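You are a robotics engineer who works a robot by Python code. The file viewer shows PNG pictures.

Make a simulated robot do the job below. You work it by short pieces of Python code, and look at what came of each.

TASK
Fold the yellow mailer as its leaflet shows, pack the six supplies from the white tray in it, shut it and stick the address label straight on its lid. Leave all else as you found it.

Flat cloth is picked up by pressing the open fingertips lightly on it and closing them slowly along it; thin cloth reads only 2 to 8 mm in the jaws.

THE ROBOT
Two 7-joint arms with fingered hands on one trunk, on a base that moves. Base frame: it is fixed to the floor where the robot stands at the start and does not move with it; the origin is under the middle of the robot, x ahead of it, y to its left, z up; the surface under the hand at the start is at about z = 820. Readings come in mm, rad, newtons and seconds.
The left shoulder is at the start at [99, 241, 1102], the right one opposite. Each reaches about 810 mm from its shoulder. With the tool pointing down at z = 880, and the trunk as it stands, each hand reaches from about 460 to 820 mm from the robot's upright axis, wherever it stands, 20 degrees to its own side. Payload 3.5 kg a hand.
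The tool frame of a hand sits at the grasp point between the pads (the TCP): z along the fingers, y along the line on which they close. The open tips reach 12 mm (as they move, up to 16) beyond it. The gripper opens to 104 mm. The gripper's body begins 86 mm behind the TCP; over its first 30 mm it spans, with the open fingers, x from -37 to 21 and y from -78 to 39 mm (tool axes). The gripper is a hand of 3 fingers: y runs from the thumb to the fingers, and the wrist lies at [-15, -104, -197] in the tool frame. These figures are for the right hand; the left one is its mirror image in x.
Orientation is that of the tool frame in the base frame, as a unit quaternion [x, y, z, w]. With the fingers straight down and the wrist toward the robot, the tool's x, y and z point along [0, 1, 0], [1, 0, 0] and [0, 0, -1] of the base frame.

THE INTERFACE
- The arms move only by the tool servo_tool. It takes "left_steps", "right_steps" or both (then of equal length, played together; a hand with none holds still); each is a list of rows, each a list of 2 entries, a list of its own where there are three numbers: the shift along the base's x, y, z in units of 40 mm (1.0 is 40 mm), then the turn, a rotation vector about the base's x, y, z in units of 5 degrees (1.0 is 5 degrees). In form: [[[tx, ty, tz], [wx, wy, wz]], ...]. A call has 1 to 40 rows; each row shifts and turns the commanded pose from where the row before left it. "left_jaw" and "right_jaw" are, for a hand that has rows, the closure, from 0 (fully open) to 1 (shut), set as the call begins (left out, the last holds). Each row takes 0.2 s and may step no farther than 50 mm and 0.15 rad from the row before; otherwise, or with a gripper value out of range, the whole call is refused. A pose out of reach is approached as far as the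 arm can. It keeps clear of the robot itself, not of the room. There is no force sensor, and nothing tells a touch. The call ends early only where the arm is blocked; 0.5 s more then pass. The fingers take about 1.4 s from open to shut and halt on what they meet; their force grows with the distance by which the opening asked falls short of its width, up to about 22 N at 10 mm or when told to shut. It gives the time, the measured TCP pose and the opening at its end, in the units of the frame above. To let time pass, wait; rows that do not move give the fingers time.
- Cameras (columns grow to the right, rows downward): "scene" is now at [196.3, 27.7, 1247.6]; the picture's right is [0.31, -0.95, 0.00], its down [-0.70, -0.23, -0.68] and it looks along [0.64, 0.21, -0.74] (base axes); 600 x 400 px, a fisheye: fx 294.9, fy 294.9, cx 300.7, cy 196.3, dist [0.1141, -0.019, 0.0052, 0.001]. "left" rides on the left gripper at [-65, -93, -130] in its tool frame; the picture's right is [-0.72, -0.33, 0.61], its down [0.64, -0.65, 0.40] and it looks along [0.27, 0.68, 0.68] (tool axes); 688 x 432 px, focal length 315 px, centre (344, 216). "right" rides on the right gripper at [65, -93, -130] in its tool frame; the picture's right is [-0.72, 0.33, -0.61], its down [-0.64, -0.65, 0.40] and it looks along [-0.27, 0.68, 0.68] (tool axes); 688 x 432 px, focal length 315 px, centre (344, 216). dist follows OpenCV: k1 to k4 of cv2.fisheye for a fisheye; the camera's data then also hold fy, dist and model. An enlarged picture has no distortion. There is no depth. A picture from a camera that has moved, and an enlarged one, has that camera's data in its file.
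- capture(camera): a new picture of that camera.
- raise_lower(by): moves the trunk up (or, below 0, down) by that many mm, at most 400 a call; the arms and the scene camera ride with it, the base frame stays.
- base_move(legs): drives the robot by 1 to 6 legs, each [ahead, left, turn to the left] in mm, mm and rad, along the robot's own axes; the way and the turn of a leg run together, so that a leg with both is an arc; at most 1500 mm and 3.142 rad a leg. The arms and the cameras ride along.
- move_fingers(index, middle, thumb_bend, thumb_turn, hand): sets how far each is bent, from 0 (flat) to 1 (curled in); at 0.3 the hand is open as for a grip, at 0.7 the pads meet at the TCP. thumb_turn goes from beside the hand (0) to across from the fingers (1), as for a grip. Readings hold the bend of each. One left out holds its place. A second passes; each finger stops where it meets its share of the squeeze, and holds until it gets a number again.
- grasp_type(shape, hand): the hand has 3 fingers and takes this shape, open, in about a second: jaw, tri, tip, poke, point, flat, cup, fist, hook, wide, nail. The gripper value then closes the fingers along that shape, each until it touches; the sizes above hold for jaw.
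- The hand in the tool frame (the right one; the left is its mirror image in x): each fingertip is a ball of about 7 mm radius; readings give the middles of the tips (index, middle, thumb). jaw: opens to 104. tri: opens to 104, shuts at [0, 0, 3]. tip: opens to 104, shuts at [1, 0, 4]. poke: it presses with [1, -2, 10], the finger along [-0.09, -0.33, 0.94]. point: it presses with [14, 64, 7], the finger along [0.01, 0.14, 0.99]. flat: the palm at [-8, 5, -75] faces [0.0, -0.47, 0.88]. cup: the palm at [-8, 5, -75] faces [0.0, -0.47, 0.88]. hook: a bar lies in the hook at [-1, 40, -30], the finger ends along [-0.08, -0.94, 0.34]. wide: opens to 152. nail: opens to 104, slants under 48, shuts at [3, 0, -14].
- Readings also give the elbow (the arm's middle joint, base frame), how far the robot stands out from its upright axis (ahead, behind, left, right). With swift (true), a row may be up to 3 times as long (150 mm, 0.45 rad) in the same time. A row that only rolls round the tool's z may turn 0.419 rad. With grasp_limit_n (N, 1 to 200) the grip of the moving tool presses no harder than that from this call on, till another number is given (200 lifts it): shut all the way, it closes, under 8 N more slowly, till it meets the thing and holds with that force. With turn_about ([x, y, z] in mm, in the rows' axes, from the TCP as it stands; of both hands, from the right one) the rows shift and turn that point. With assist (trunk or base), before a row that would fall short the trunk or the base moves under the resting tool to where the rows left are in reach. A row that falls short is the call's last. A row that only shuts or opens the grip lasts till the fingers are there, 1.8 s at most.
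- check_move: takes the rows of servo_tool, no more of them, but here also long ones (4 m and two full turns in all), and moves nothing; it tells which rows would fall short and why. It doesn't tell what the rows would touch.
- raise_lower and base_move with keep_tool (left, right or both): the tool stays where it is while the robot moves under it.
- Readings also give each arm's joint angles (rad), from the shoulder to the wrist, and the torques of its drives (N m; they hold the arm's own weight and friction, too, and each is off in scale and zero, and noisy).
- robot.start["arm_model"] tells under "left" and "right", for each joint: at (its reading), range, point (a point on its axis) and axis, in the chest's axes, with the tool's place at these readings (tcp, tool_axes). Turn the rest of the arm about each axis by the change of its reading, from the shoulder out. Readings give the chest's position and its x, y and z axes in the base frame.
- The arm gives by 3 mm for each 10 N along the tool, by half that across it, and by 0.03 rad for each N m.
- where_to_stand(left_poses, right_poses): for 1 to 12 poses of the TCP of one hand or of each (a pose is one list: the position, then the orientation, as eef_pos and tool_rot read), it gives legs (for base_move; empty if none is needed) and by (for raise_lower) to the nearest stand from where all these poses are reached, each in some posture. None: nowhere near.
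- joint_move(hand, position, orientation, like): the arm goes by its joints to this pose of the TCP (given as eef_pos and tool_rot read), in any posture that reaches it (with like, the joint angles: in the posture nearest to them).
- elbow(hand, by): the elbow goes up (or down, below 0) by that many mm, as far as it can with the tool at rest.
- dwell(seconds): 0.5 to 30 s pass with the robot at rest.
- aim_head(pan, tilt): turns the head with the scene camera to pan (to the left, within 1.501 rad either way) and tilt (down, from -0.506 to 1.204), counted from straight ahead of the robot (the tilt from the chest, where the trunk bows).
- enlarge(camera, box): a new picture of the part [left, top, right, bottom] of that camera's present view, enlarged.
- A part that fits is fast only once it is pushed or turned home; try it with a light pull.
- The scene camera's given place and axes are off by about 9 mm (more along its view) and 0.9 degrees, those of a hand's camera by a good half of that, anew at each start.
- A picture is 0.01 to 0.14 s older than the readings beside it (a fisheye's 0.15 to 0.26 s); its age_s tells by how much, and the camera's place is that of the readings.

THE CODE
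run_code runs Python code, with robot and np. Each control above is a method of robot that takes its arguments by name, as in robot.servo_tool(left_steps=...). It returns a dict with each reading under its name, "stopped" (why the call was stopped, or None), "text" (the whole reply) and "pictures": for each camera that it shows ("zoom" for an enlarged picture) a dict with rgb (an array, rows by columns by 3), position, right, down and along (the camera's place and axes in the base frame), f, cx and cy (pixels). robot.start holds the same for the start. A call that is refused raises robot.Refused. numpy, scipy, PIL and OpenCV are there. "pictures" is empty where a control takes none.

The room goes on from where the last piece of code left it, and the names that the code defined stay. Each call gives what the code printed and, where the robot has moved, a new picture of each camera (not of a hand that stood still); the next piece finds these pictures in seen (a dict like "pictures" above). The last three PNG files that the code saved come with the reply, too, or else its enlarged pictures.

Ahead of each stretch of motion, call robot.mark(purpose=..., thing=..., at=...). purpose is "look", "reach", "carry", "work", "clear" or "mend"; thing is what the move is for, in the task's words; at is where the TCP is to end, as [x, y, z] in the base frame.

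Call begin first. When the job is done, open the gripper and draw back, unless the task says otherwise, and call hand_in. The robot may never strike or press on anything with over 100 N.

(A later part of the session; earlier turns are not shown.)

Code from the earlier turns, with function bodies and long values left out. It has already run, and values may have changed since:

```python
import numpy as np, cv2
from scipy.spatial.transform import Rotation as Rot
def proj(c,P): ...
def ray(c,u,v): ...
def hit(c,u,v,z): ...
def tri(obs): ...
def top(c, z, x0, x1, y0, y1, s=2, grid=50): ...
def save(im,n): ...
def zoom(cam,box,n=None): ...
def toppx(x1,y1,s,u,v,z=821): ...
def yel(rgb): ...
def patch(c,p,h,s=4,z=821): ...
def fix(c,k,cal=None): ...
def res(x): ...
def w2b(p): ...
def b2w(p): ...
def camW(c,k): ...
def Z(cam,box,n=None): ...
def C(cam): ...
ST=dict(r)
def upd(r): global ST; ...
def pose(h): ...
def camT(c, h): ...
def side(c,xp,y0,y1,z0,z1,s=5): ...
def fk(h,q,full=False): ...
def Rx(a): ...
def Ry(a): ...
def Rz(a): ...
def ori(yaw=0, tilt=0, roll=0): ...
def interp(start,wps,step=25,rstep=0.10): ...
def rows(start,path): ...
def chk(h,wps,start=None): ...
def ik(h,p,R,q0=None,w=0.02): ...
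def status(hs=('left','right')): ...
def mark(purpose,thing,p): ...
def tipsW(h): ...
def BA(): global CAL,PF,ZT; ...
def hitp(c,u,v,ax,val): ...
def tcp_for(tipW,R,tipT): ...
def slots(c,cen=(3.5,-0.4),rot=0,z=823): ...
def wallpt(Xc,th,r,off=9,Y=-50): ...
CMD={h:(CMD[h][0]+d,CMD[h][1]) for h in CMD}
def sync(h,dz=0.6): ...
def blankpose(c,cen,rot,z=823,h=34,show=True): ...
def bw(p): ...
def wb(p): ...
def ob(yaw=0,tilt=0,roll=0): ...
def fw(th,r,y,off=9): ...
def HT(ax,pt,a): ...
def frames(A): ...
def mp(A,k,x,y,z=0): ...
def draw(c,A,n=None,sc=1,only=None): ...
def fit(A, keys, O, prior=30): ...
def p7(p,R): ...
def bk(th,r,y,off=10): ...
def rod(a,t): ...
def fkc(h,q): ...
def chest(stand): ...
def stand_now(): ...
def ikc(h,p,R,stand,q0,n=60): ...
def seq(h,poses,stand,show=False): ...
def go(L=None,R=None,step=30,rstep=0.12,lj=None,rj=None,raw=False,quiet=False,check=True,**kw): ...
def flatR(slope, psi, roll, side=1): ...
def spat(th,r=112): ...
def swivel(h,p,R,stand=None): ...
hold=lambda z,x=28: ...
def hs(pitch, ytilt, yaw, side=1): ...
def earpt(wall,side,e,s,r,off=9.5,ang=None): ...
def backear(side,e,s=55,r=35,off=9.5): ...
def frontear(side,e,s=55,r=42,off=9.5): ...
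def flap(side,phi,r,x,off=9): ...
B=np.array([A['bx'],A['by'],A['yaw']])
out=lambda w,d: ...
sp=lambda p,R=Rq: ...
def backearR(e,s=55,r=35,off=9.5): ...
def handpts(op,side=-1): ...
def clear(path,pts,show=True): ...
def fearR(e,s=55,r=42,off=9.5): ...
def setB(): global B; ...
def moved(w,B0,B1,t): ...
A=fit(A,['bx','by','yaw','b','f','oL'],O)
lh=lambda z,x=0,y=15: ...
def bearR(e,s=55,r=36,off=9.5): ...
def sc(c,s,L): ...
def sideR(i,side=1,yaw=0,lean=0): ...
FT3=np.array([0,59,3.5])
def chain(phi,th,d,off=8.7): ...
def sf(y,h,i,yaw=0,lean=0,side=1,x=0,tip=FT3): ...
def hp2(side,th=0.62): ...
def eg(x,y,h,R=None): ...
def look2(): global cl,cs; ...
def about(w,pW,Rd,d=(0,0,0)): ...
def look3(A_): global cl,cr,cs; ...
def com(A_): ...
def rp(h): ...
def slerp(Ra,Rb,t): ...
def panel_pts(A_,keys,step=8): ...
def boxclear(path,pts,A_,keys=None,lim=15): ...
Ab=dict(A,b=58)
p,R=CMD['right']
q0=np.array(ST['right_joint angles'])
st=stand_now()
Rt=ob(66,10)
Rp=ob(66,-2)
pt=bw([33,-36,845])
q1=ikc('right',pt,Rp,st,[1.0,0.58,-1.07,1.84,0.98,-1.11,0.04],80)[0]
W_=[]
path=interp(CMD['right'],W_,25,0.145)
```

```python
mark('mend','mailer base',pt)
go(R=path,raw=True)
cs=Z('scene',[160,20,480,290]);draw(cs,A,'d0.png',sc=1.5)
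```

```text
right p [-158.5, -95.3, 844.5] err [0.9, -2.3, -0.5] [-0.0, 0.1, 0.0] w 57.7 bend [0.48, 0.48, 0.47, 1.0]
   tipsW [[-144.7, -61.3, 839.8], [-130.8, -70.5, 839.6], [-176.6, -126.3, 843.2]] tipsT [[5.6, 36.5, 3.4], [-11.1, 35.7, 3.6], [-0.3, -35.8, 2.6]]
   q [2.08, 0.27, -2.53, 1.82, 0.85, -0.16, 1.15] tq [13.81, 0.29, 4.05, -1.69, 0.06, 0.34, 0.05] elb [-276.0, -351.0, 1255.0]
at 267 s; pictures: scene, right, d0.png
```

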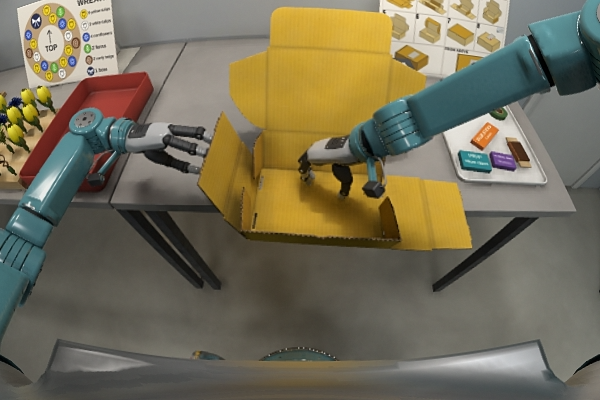

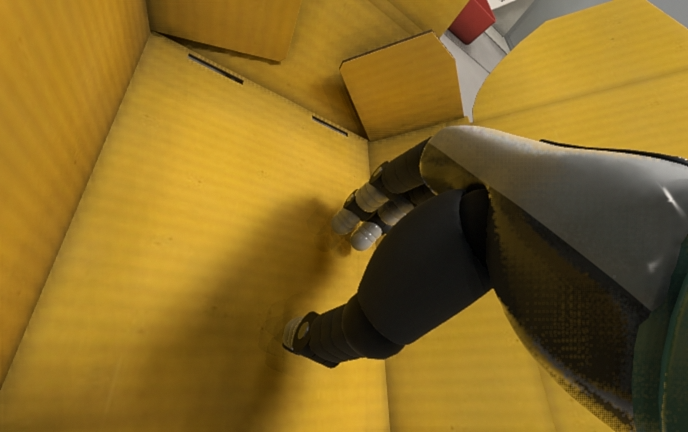

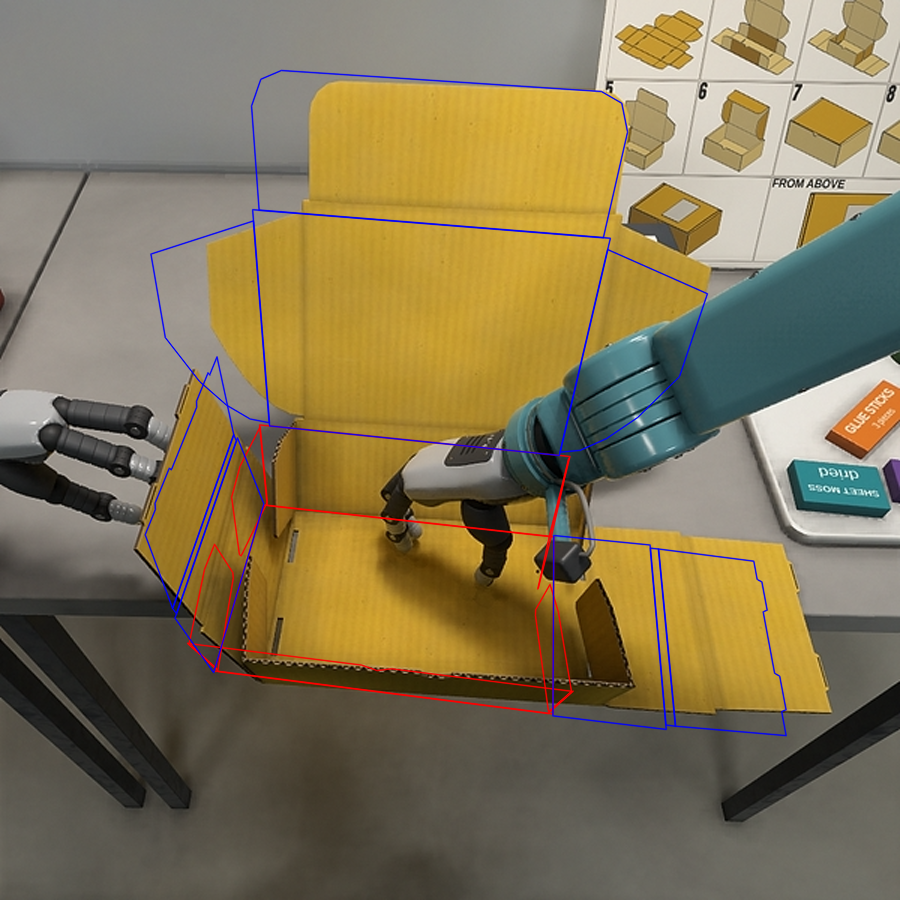

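```python
cr=C('right');cl=C('left')
A3=dict(A);A3.update(bx=-184,by=-85,yaw=-1.5,b=55,f=72,oL=62,iL=5,pitch=0)
O=sc(cs,1.5,[(303,201,'lid',331,119.5),(622,215,'lid',331,-119.5),(243,659,'f',-167.5,128),(634,684,'f',-167.5,-128),(135,548,'iL',-79,302),(193,371,'iL',79,302),(250,557,'feL',-150,207.5),(716,714,'oR',-85.5,-215),(293,546,'base',44.5,125),(277,636,'base',-44.5,125),(207,244,'wL',300,193),(711,267,'wR',300,-193),(262,683,'base',-84,131.5),(783,545,'iR',79,-302),(831,712,'iR',-79,-302),(597,580,'feR',-150,-207.5),(681,533,'oR',85.5,-215)])+\
  sc(cr,1.0,[(368,140,'base',84,131.5),(152,32,'base',-84,131.5),(215,69,'base',-44.5,125),(330,126,'base',44.5,125),(431,31,'beL',150,207.5),(342,62,'beL',92,207.5),(468,121,'b',167,128)])
A2=fit(A3,['b','lid','f','feL','feR','beL','oL','iL','wL','wR','bx','by','yaw'],O)
A.update(A2);setB();print(com(A),[ (wb(t)-[0,0,821.5]).round() for t in tipsW('right')],[ (wb(t)-[0,0,821.5]).round() for t in tipsW('left')])
draw(cs,A2,'d0.png',sc=1.5);draw(cr,A2,'d2.png',sc=1.3);draw(cl,A2,'d1.png',sc=1.3)
```

```text
{'b': np.float64(57.8), 'lid': np.float64(0.8), 'f': np.float64(75.5), 'feL': np.float64(82.2), 'feR': np.float64(102.4), 'beL': np.float64(89.2), 'oL': np.float64(71.0), 'iL': np.float64(2.7), 'wL': np.float64(11.6), 'wR': np.float64(-3.6), 'bx': np.float64(-187.5), 'by': np.float64(-87.2), 'yaw': np.float64(-3.3)} res [0.7, 2.2, 0.8, 2.3, 0.9, 0.0, 0.4, 0.8, -0.4, 1.9, 0.6, -0.4, -0.0, -1.0, 0.2, -0.4, 0.8, 1.0, 0.8, 0.7, 0.1, 0.9, -0.0, 0.9, -0.0, -1.1, -0.2, -1.2, 1.0, 0.4, -0.1, -1.0, -0.4, -0.4, -1.0, -1.7, 1.4, -3.3, 3.6, 0.5, 0.3, -0.6, 0.4, -0.8, 0.5, 0.6, -1.7, -6.8]
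[-129.    -96.85  893.77] [array([41., 28., 18.]), array([56., 20., 18.]), array([ 13., -38.,  22.])] [array([  5., 185., 123.]), array([ 23., 180., 126.]), array([ 13., 237.,  73.])]
at 267 s; pictures: d0.png, d2.png, d1.png
```

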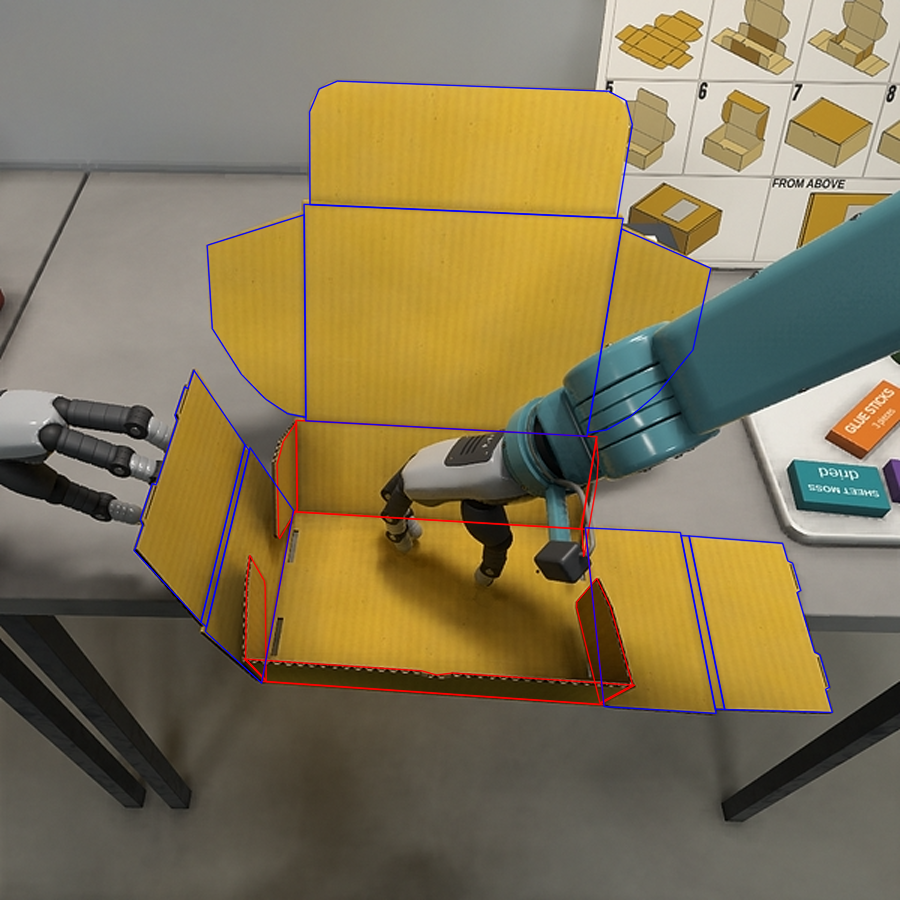

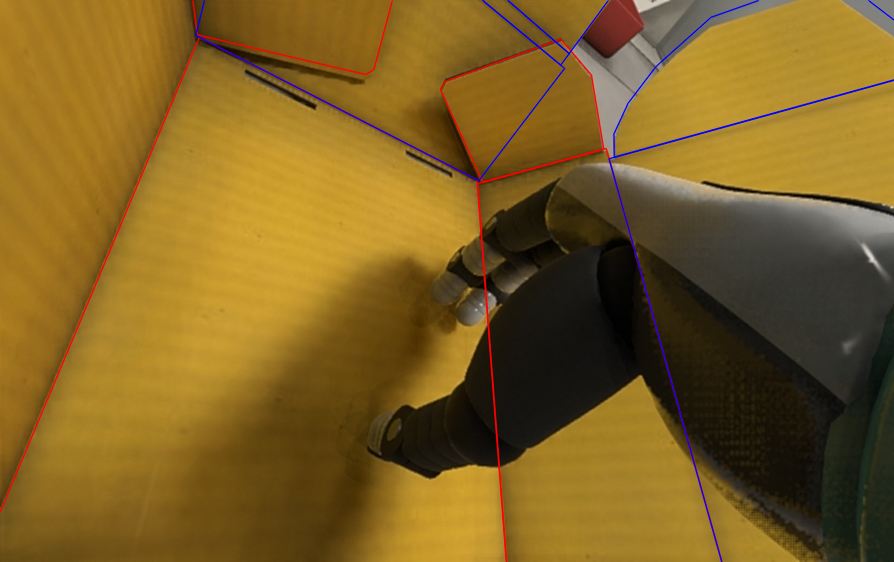

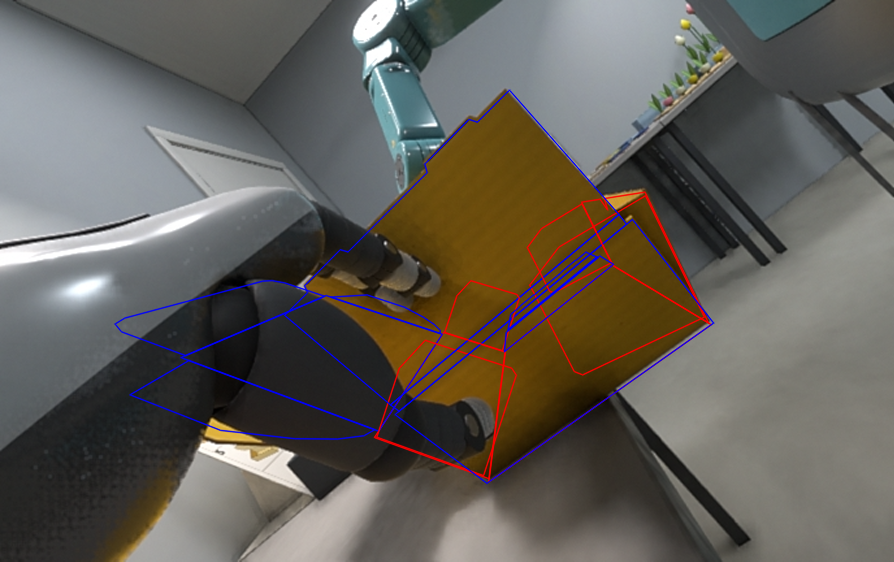

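```python
p,R=CMD['right'];pl,Rl=CMD['left']
dn=(p+[0,2,-20.5],R)
dW=np.array([61,85,0.]);Rd=Rz(1.5)
tr=about(dn,np.r_[B[:2],821.5],Rd,dW);tl=about(CMD['left'],np.r_[B[:2],821.5],Rz(1.5),dW+[-12,10,0]);tl=(tl[0],Rz(10)@tl[1])
tl=(tl[0]+Rz(1.5)@Rl@FT3-tl[1]@FT3,tl[1])
print(chk('right',[dn,tr])['text'][:90],chk('left',[tl])['text'][:90])
mark('mend','mailer base',tr[0])
go(R=[(p+[0,1,-9],R),(dn[0],R,6)])
n=8
go(L=interp(CMD['left'],[tl],np.linalg.norm(tl[0]-pl)/n+1e-3),R=interp(CMD['right'],[tr],np.linalg.norm(tr[0]-dn[0])/n+1e-3),raw=True)
A.update(bx=A['bx']+61,by=A['by']+85,yaw=A['yaw']+1.5);setB()
cs=Z('scene',[130,10,450,270]);draw(cs,A,'d0.png',sc=1.5)
```

```text
every row is in reach
right fingertips at the last pose, as now bent (base frame): [[502.0 every row is in reach
left fingertips at the last pose, as now bent (base frame): [[520.0,
right p [-158.1, -89.3, 835.0] err [1.3, 1.7, 10.5] [1.4, -0.9, 0.2] w 55.9 bend [0.51, 0.5, 0.47, 1.0]
   tipsW [[-146.5, -58.2, 830.9], [-131.4, -65.9, 832.1], [-176.4, -120.3, 832.6]] tipsT [[6.0, 32.7, 3.9], [-11.0, 33.8, 2.7], [0.0, -36.0, 2.6]]
   q [2.01, 0.31, -2.47, 1.79, 0.79, -0.19, 1.14] tq [4.63, -0.63, -2.0, -0.15, -0.05, -1.36, -0.25] elb [-272.0, -360.0, 1238.0]
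left p [-127.5, 234.3, 908.4] err [-1.2, -0.1, -0.6] [-0.1, -0.0, 0.1] w 58.2 bend [0.32, 0.3, 0.47, 1.0]
   tipsW [[-128.7, 191.8, 943.2], [-111.0, 190.6, 946.7], [-128.4, 244.9, 893.9]] tipsT [[-6.8, 54.4, 4.2], [10.6, 59.3, 4.1], [0.5, -17.7, 3.0]]
   q [0.83, 0.77, -0.49, 0.99, 2.3, -1.54, -1.63] tq [7.83, 4.08, 5.25, 3.89, 0.7, 0.01, 0.13] elb [-412.0, 391.0, 1013.0]
right p [-95.3, -3.9, 834.6] err [3.0, 1.4, 10.1] [1.4, -0.8, -0.0] w 58.3 bend [0.45, 0.48, 0.5, 1.0]
   tipsW [[-80.7, 34.0, 830.2], [-68.0, 22.2, 831.3], [-113.6, -36.3, 832.5]] tipsT [[5.9, 40.2, 4.1], [-11.0, 36.2, 3.1], [0.0, -37.2, 2.3]]
   q [1.79, 0.14, -2.2, 1.34, 1.69, -0.36, 0.17] tq [6.56, -0.99, -0.89, 0.14, -0.1, -1.3, -0.06] elb [-260.0, -302.0, 1179.0]
at 271 s; pictures: scene, right, left, d0.png
```

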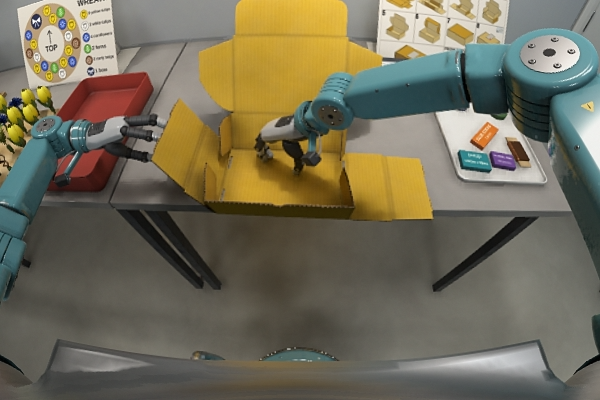

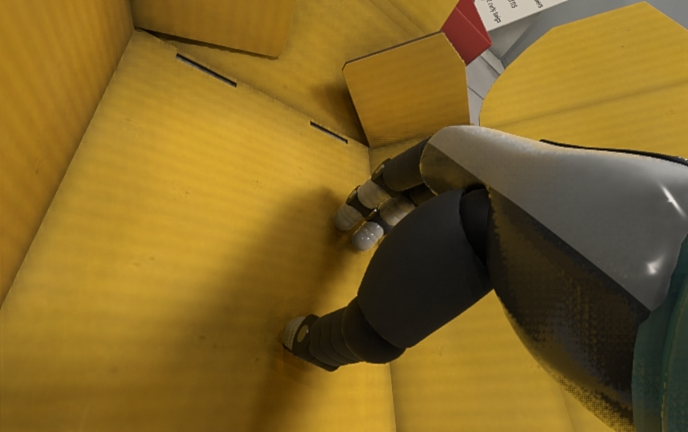

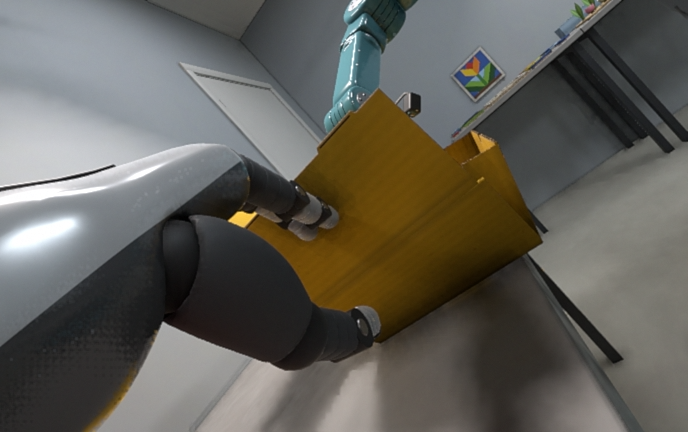

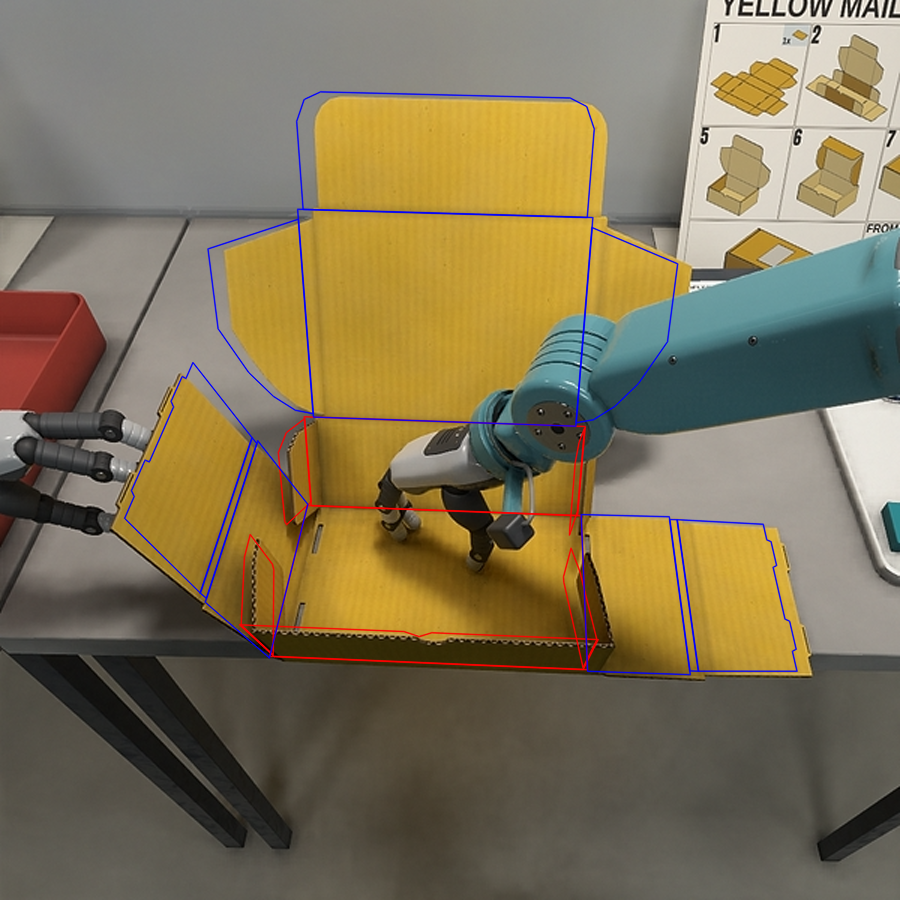

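```python
cs=Z('scene',[130,10,450,270]);cr=C('right');cl=C('left')
O=sc(cs,1.5,[(315,212,'lid',331,119.5),(607,218,'lid',331,-119.5),(252,631,'f',-167.5,128),(614,645,'f',-167.5,-128),(111,529,'iL',-79,302),(180,374,'iL',79,302),(258,540,'feL',-150,207.5),(705,680,'oR',-85.5,-215),(318,539,'base',44.5,125),(300,615,'base',-44.5,125),(224,252,'wL',300,193),(691,266,'wR',300,-193),(281,660,'base',-84,131.5),(777,528,'iR',79,-302),(812,676,'iR',-79,-302),(587,535,'feR',-150,-207.5),(293,533,'beL',92,207.5),(583,538,'beR',92,-207.5)])+\
  sc(cr,1.0,[(369,147,'base',84,131.5),(134,28,'base',-84,131.5),(207,70,'base',-44.5,125),(329,132,'base',44.5,125),(442,32,'beL',150,207.5),(345,64,'beL',92,207.5),(470,124,'b',167,128)])+\
  sc(cl,1.0,[(378,90,'iL',-79,302),(542,242,'base',-84,131.5),(378,343,'base',84,131.5)])
A2=fit(A,['b','lid','f','feL','feR','beL','beR','oL','iL','wL','wR','bx','by','yaw'],O)
A.update(A2);setB();print([ (wb(t)-[0,0,821.5]).round() for t in tipsW('right')],[ (wb(t)-[0,0,821.5]).round() for t in tipsW('left')])
draw(cs,A2,'d0.png',sc=1.5);z=Z('scene',[310,100,400,200]);draw(z,A2,'d1.png')
```

```text
{'b': np.float64(56.8), 'lid': np.float64(0.4), 'f': np.float64(75.2), 'feL': np.float64(79.7), 'feR': np.float64(101.2), 'beL': np.float64(86.6), 'beR': np.float64(99.4), 'oL': np.float64(63.8), 'iL': np.float64(0.7), 'wL': np.float64(7.0), 'wR': np.float64(-1.5), 'bx': np.float64(-130.5), 'by': np.float64(-12.6), 'yaw': np.float64(-1.9)} res [-1.9, 0.5, -0.6, 2.2, 0.5, -0.6, -0.5, 0.4, -0.3, 1.4, 0.6, 0.6, -0.1, -0.5, -0.8, -0.2, -0.5, 1.1, -1.0, 3.9, -0.0, 0.0, 0.1, 0.8, 0.3, 0.3, -0.9, 0.2, -0.7, 0.3, 0.1, 11.7, -0.6, -6.6, 0.1, -2.5, -2.1, 1.2, 4.4, 2.9, 2.7, 5.3, -0.2, 2.8, -2.6, 0.3, -0.1, 0.6, 1.2, 0.6, 1.9, -3.4, 1.2, 1.4, 2.0, 1.0]
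[array([48., 48.,  9.]), array([61., 37., 10.]), array([ 18., -23.,  11.])] [array([ -5., 204., 122.]), array([ 13., 204., 125.]), array([ -6., 257.,  72.])]
at 271 s; pictures: d0.png, d1.png
```

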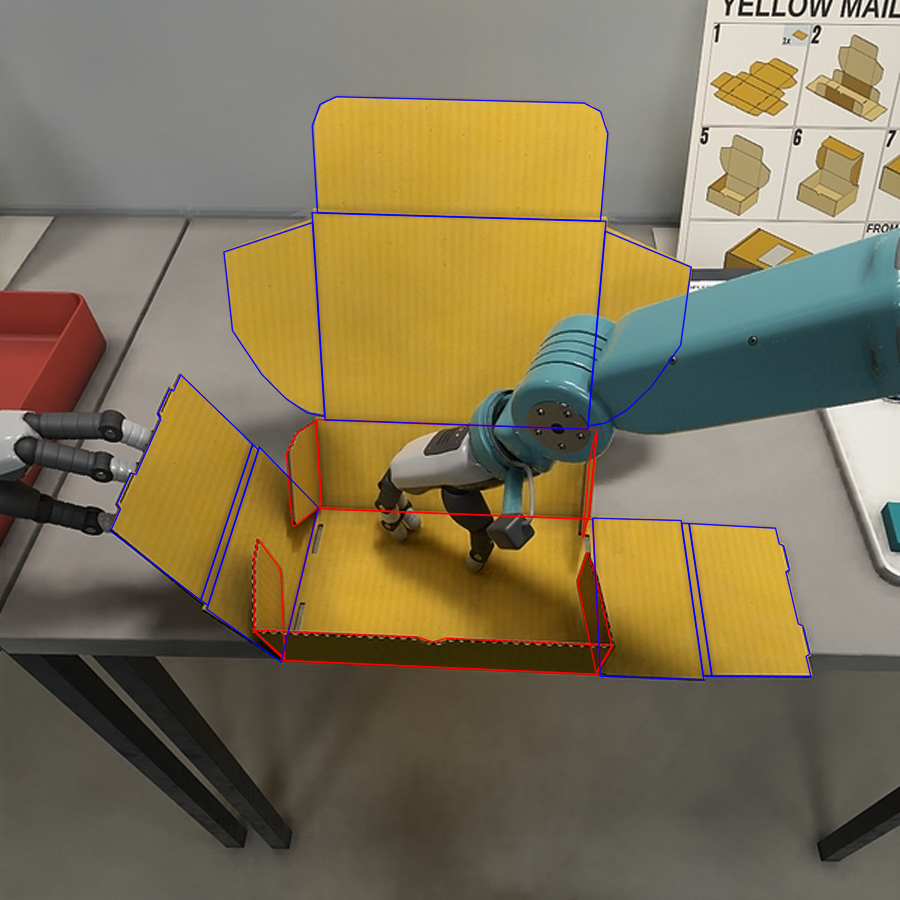

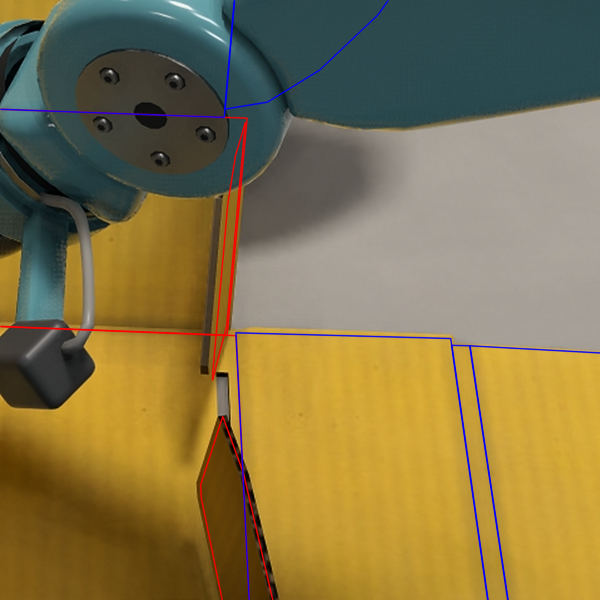

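```python
A['beR']=101.5
def earR(ang,lam,s=55,r=48,e=None,dh=0):
    e=A['beR'] if e is None else e
    R=sideR(0,-1,0,-lam);return (tcp_for(earpt('b',-1,e,s,r,0,ang)+[0,0,dh],R,[-2,0,3]),R)
Re=sideR(0,-1,0,-6);print(Re.round(2))
p,R=CMD['right']
Wq=[(p+[0,0,24],R),(bw([14,-45,821.5+62]),slerp(R,Re,0.5)),(bw([10,-112,821.5+76]),Re),earR(57,6)]
arc=[earR(a,l,e=e) for a,l,e in ((65,11,99),(73,16,96),(81,21,93),(90,26,91))]
for w in Wq+arc: print((wb(w[0])-[0,0,821.5]).round())
path=interp(CMD['right'],Wq,12,0.1)
boxclear(path[2:],handpts(58,-1),A)
print(chk('right',Wq+arc)['text'][:200]);print(np.round(seq('right',Wq+arc,stand_now(),True),2))
boxclear(arc[-1:],handpts(3,-1),dict(A,b=90,beR=91))
```

```text
[[-0.99  0.03  0.1 ]
 [ 0.03  1.   -0.  ]
 [-0.1   0.   -0.99]]
[32.  8. 27.]
[ 14. -45.  62.]
[  10. -112.   76.]
[  63. -117.   72.]
[  53. -119.   69.]
[  43. -122.   64.]
[  34. -125.   58.]
[  26. -127.   50.]
17 {'beR': (12, 'th', 8)}
every row is in reach
right fingertips at the last pose, as now bent (base frame): [[434.0, 271.0, 864.0], [447.0, 261.0, 872.0], [410.0, 198.0, 868.0]]
right [1.49, 0.25, -1.63, 1.35, 1.31, -0.8, 0.1] 0.0 0.66 wrist [-133.0, -98.0, 1049.0] elb [-275.0, -333.0, 1101.0] 513
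right [1.43, 0.46, -1.44, 1.55, 1.4, -0.93, -0.25] 0.0 0.86 wrist [-141.0, -158.0, 1082.0] elb [-292.0, -393.0, 1094.0] 515
right [1.36, 0.63, -1.3, 1.61, 1.59, -1.05, -0.69] 0.0 0.9 wrist [-133.0, -229.0, 1095.0] elb [-317.0, -440.0, 1087.0] 541
right [1.35, 0.5, -1.2, 1.31, 1.62, -1.14, -0.9] 0.0 0.87 wrist [-81.0, -235.0, 1092.0] elb [-302.0, -406.0, 1080.0] 593
right [1.29, 0.56, -1.18, 1.47, 1.51, -1.07, -0.83] 0.0 0.93 wrist [-108.0, -237.0, 1087.0] elb [-315.0, -425.0, 1070.0] 567
right [1.24, 0.62, -1.17, 1.61, 1.4, -1.01, -0.78] 0.0 0.9 wrist [-135.0, -239.0, 1079.0] elb [-328.0, -441.0, 1061.0] 543
right [1.18, 0.67, -1.17, 1.72, 1.27, -0.95, -0.73] 0.0 0.79 wrist [-160.0, -241.0, 1069.0] elb [-341.0, -454.0, 1053.0] 520
right [1.12, 0.71, -1.16, 1.82, 1.13, -0.89, -0.68] 0.0 0.69 wrist [-185.0, -242.0, 1055.0] elb [-355.0, -464.0, 1042.0] 497
[0.66 0.86 0.9  0.87 0.93 0.9  0.79 0.69]
1 {'beR': (-1, 'idx', 0)}
at 271 s; pictures: scene
```

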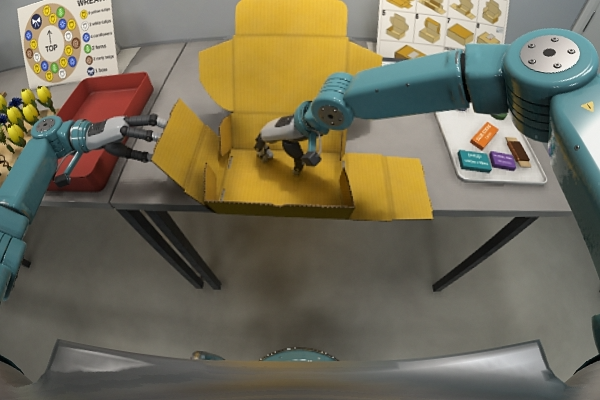

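```python
mark('reach','mailer back right ear',Wq[-1][0])
go(R=[(Wq[0][0],Wq[0][1],13),(Wq[1][0],Wq[1][1],30),(Wq[2][0],Wq[2][1],30),(Wq[3][0],Wq[3][1],22)],rstep=0.13,rj=0.68)
cs=Z('scene',[130,10,450,270]);draw(cs,A,'d0.png',sc=1.5);cr=C('right');draw(cr,A,'d1.png',sc=1.3)
```

```text
right p [-72.5, -131.8, 891.5] err [-0.7, -0.6, -2.4] [0.1, 0.2, 0.1] w 48.8 bend [0.52, 0.51, 0.51, 1.0]
   tipsW [[-76.7, -100.3, 886.5], [-60.6, -100.1, 888.6], [-73.4, -163.4, 888.5]] tipsT [[5.6, 31.3, 4.5], [-10.6, 32.0, 4.0], [0.2, -31.6, 3.0]]
   q [1.66, 0.54, -1.74, 1.34, 2.03, -0.84, -0.97] tq [14.99, 0.15, 6.18, 0.17, 0.31, 0.48, 0.09] elb [-287.0, -413.0, 1151.0]
at 274 s; pictures: scene, right, d0.png, d1.png
```

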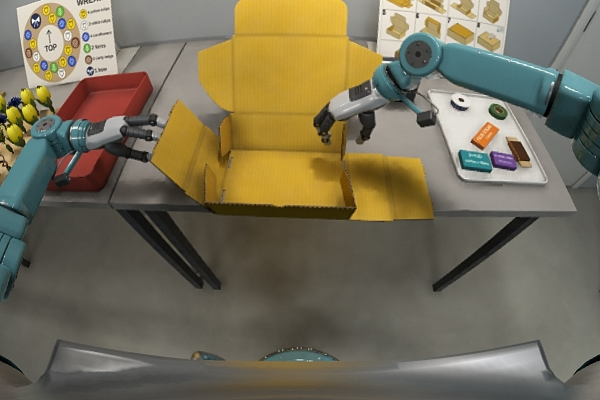

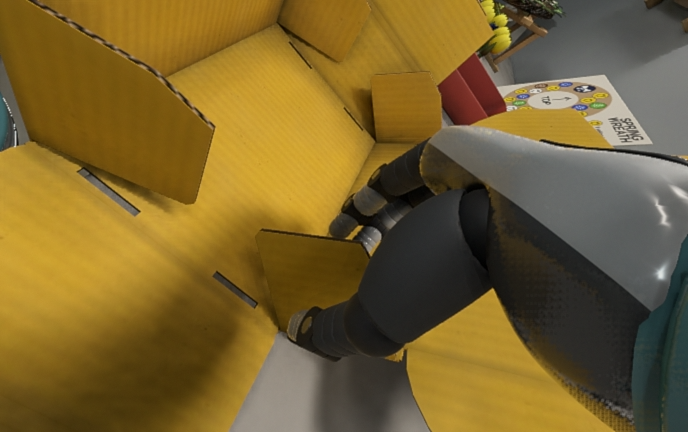

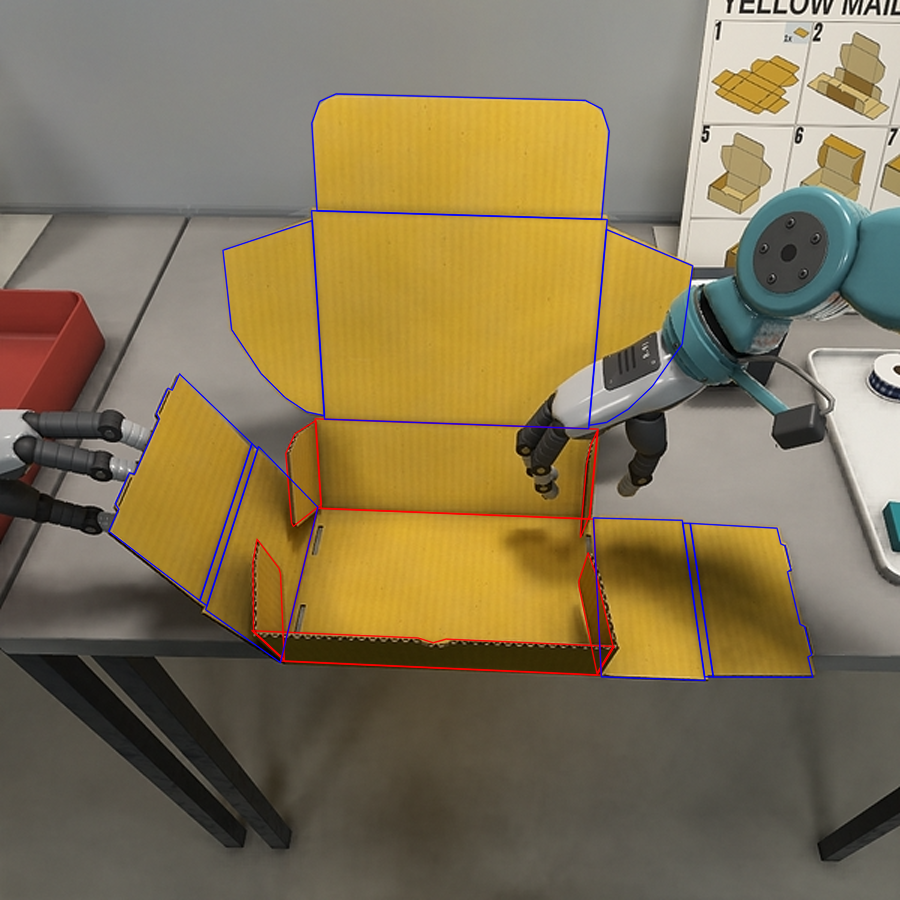

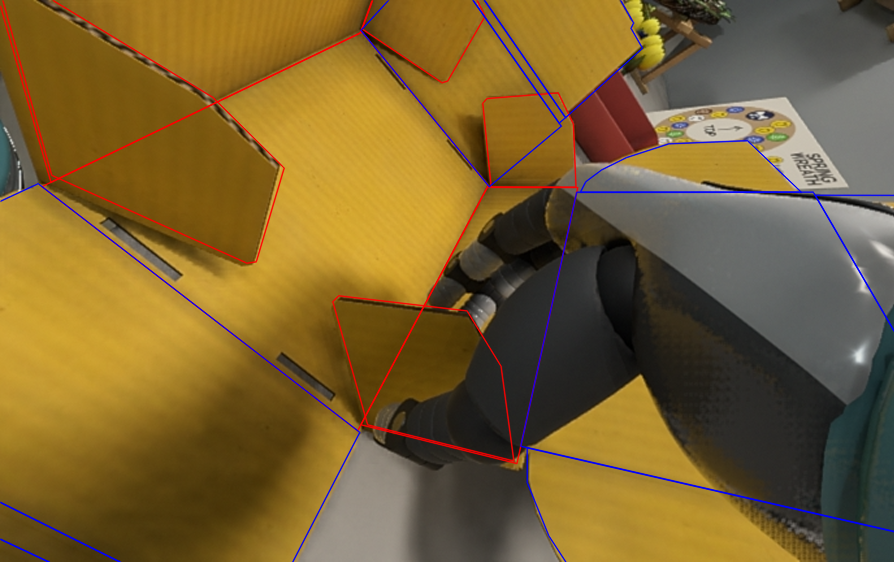

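```python
mark('work','mailer back wall',arc[2][0])
w=earR(57,6,e=98)
go(R=[(w[0],w[1],0.7)],rj=1.0)
arc=[earR(a,l,e=e) for a,l,e in ((65,11,95),(73,16,93),(82,21,91))]
go(R=arc,step=6,rstep=0.05)
look3(dict(A,b=82,beR=91))
```

```text
right p [-70.2, -136.4, 893.9] err [2.2, -2.0, -0.3] [0.1, 0.1, 0.1] w 0.0 bend [0.68, 0.71, 0.7, 1.0]
   tipsW [[-76.1, -131.3, 888.3], [-58.3, -132.0, 892.4], [-71.7, -143.2, 890.3]] tipsT [[6.6, 4.9, 5.0], [-11.5, 4.8, 2.7], [1.7, -6.8, 3.4]]
   q [1.66, 0.55, -1.74, 1.34, 2.03, -0.85, -0.98] tq [14.67, 0.58, 6.14, 0.4, 0.36, 0.39, 0.05] elb [-289.0, -419.0, 1151.0]
right p [-100.5, -140.4, 879.0] err [0.9, -0.3, 0.2] [0.3, -0.3, 0.0] w 0.0 bend [0.69, 0.71, 0.7, 1.0]
   tipsW [[-103.8, -136.6, 872.1], [-89.4, -135.7, 881.3], [-99.3, -146.6, 876.0]] tipsT [[5.7, 3.7, 5.2], [-11.0, 5.1, 1.9], [-0.3, -6.1, 3.3]]
   q [1.76, 0.69, -1.98, 1.74, 1.56, -0.45, -0.61] tq [10.98, -0.31, 4.82, 0.66, 0.21, 0.14, 0.21] elb [-307.0, -454.0, 1174.0]
at 278 s; pictures: scene, right, d0.png, d1.png, d2.png
```

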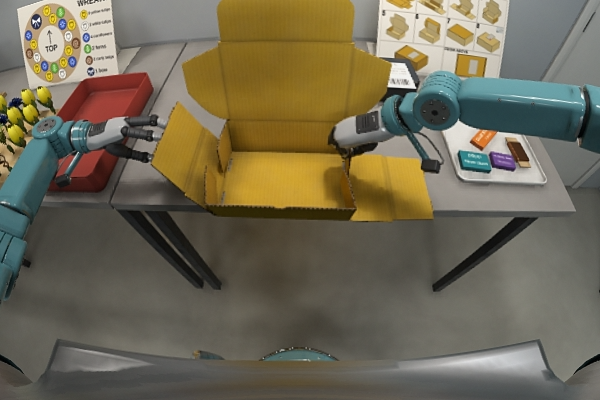

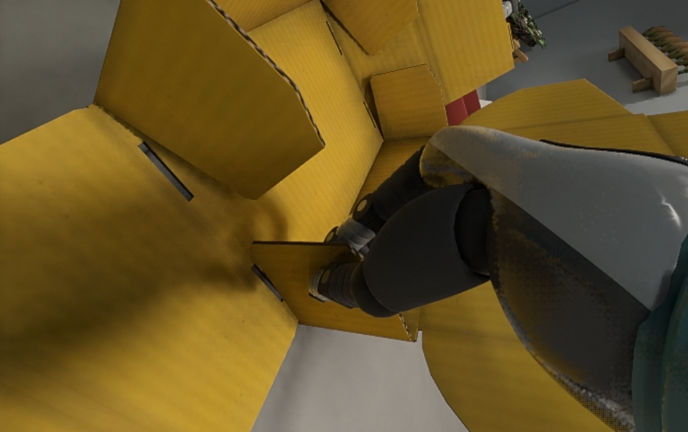

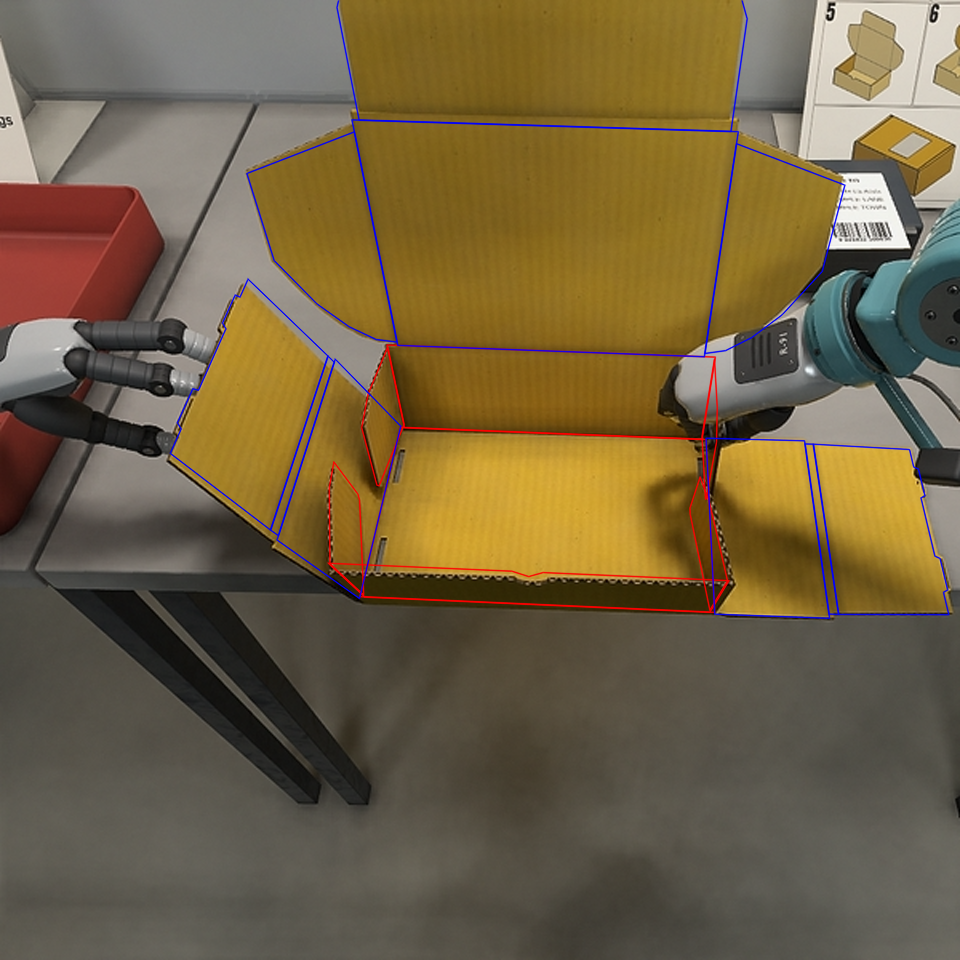

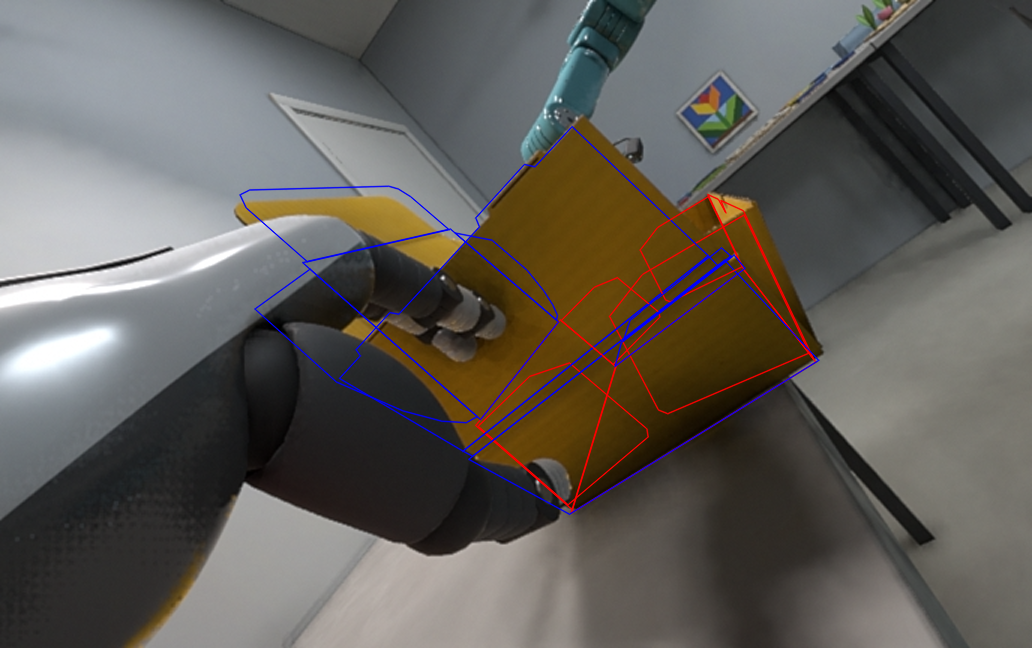

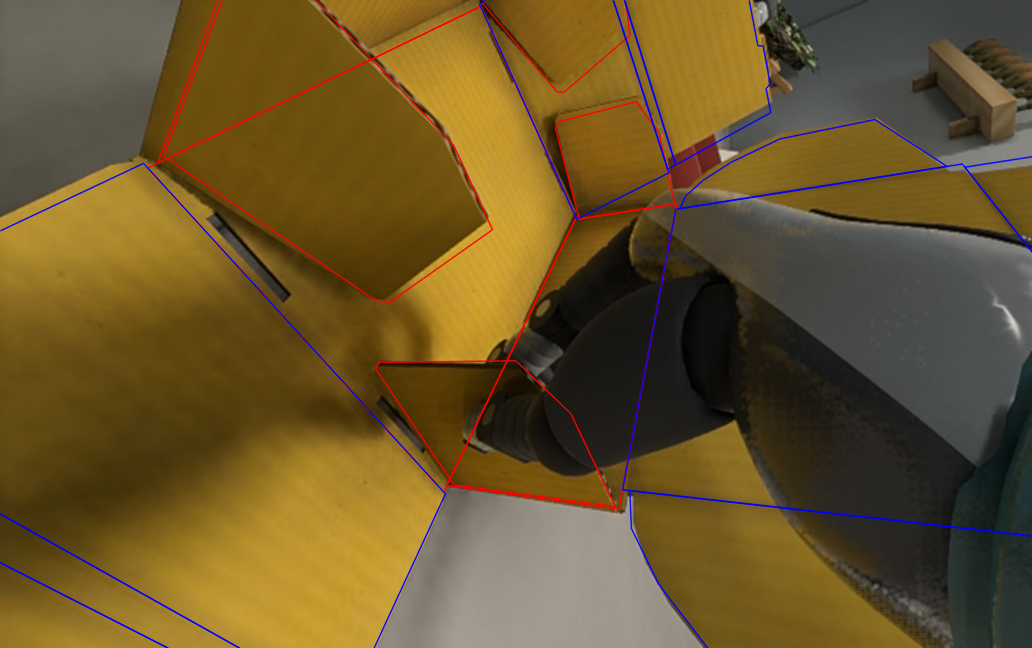

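```python
A.update(b=82,beR=91,bx=-132.3,by=-13.3,yaw=-1.3);setB()
La=[sf(184,137,44,10),sf(165,145,45,7),sf(146,147,45,5)]
mark('work','mailer left side wall',La[-1][0])
go(L=La,step=13)
p,R=CMD['right']
w90=about(CMD['right'],bw([84,-127.5,821.5]),Rot.from_rotvec(-np.radians(8)*(Rz(B[2])@np.array([0,1.,0]))).as_matrix())
print(w90[0]-p)
go(R=[(w90[0],w90[1],4),(w90[0]+[0,0,-12],w90[1],4)],rstep=0.05)
look3(dict(A,b=90,oL=84,iL=8))
```

```text
left p [-129.2, 177.2, 927.2] err [2.6, 0.4, -2.1] [-0.1, 0.2, -0.2] w 55.1 bend [0.34, 0.3, 0.47, 1.0]
   tipsW [[-130.9, 138.0, 959.6], [-116.0, 133.3, 965.7], [-129.4, 187.6, 912.5]] tipsT [[-4.2, 50.5, 4.8], [10.4, 58.8, 4.4], [0.5, -17.7, 3.0]]
   q [0.82, 0.72, -0.5, 1.15, 2.28, -1.47, -1.53] tq [7.42, 3.51, 5.52, 4.42, 0.66, 0.14, 0.15] elb [-406.0, 384.0, 1007.0]
[-7.48  0.17 -7.56]
right p [-109.5, -139.0, 867.5] err [-0.5, 1.0, 8.3] [0.1, -0.7, 0.0] w 0.0 bend [0.69, 0.71, 0.7, 1.0]
   tipsW [[-112.8, -134.1, 859.7], [-98.7, -135.3, 871.2], [-107.8, -145.2, 864.8]] tipsT [[6.9, 4.8, 5.1], [-11.1, 4.1, 2.1], [-0.3, -6.1, 3.3]]
   q [1.69, 0.73, -1.97, 1.87, 1.01, -0.42, -0.22] tq [5.74, 0.34, 0.25, -0.22, 0.32, -0.92, 0.15] elb [-317.0, -471.0, 1153.0]
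at 282 s; pictures: scene, right, left, d0.png, d1.png, d2.png
```

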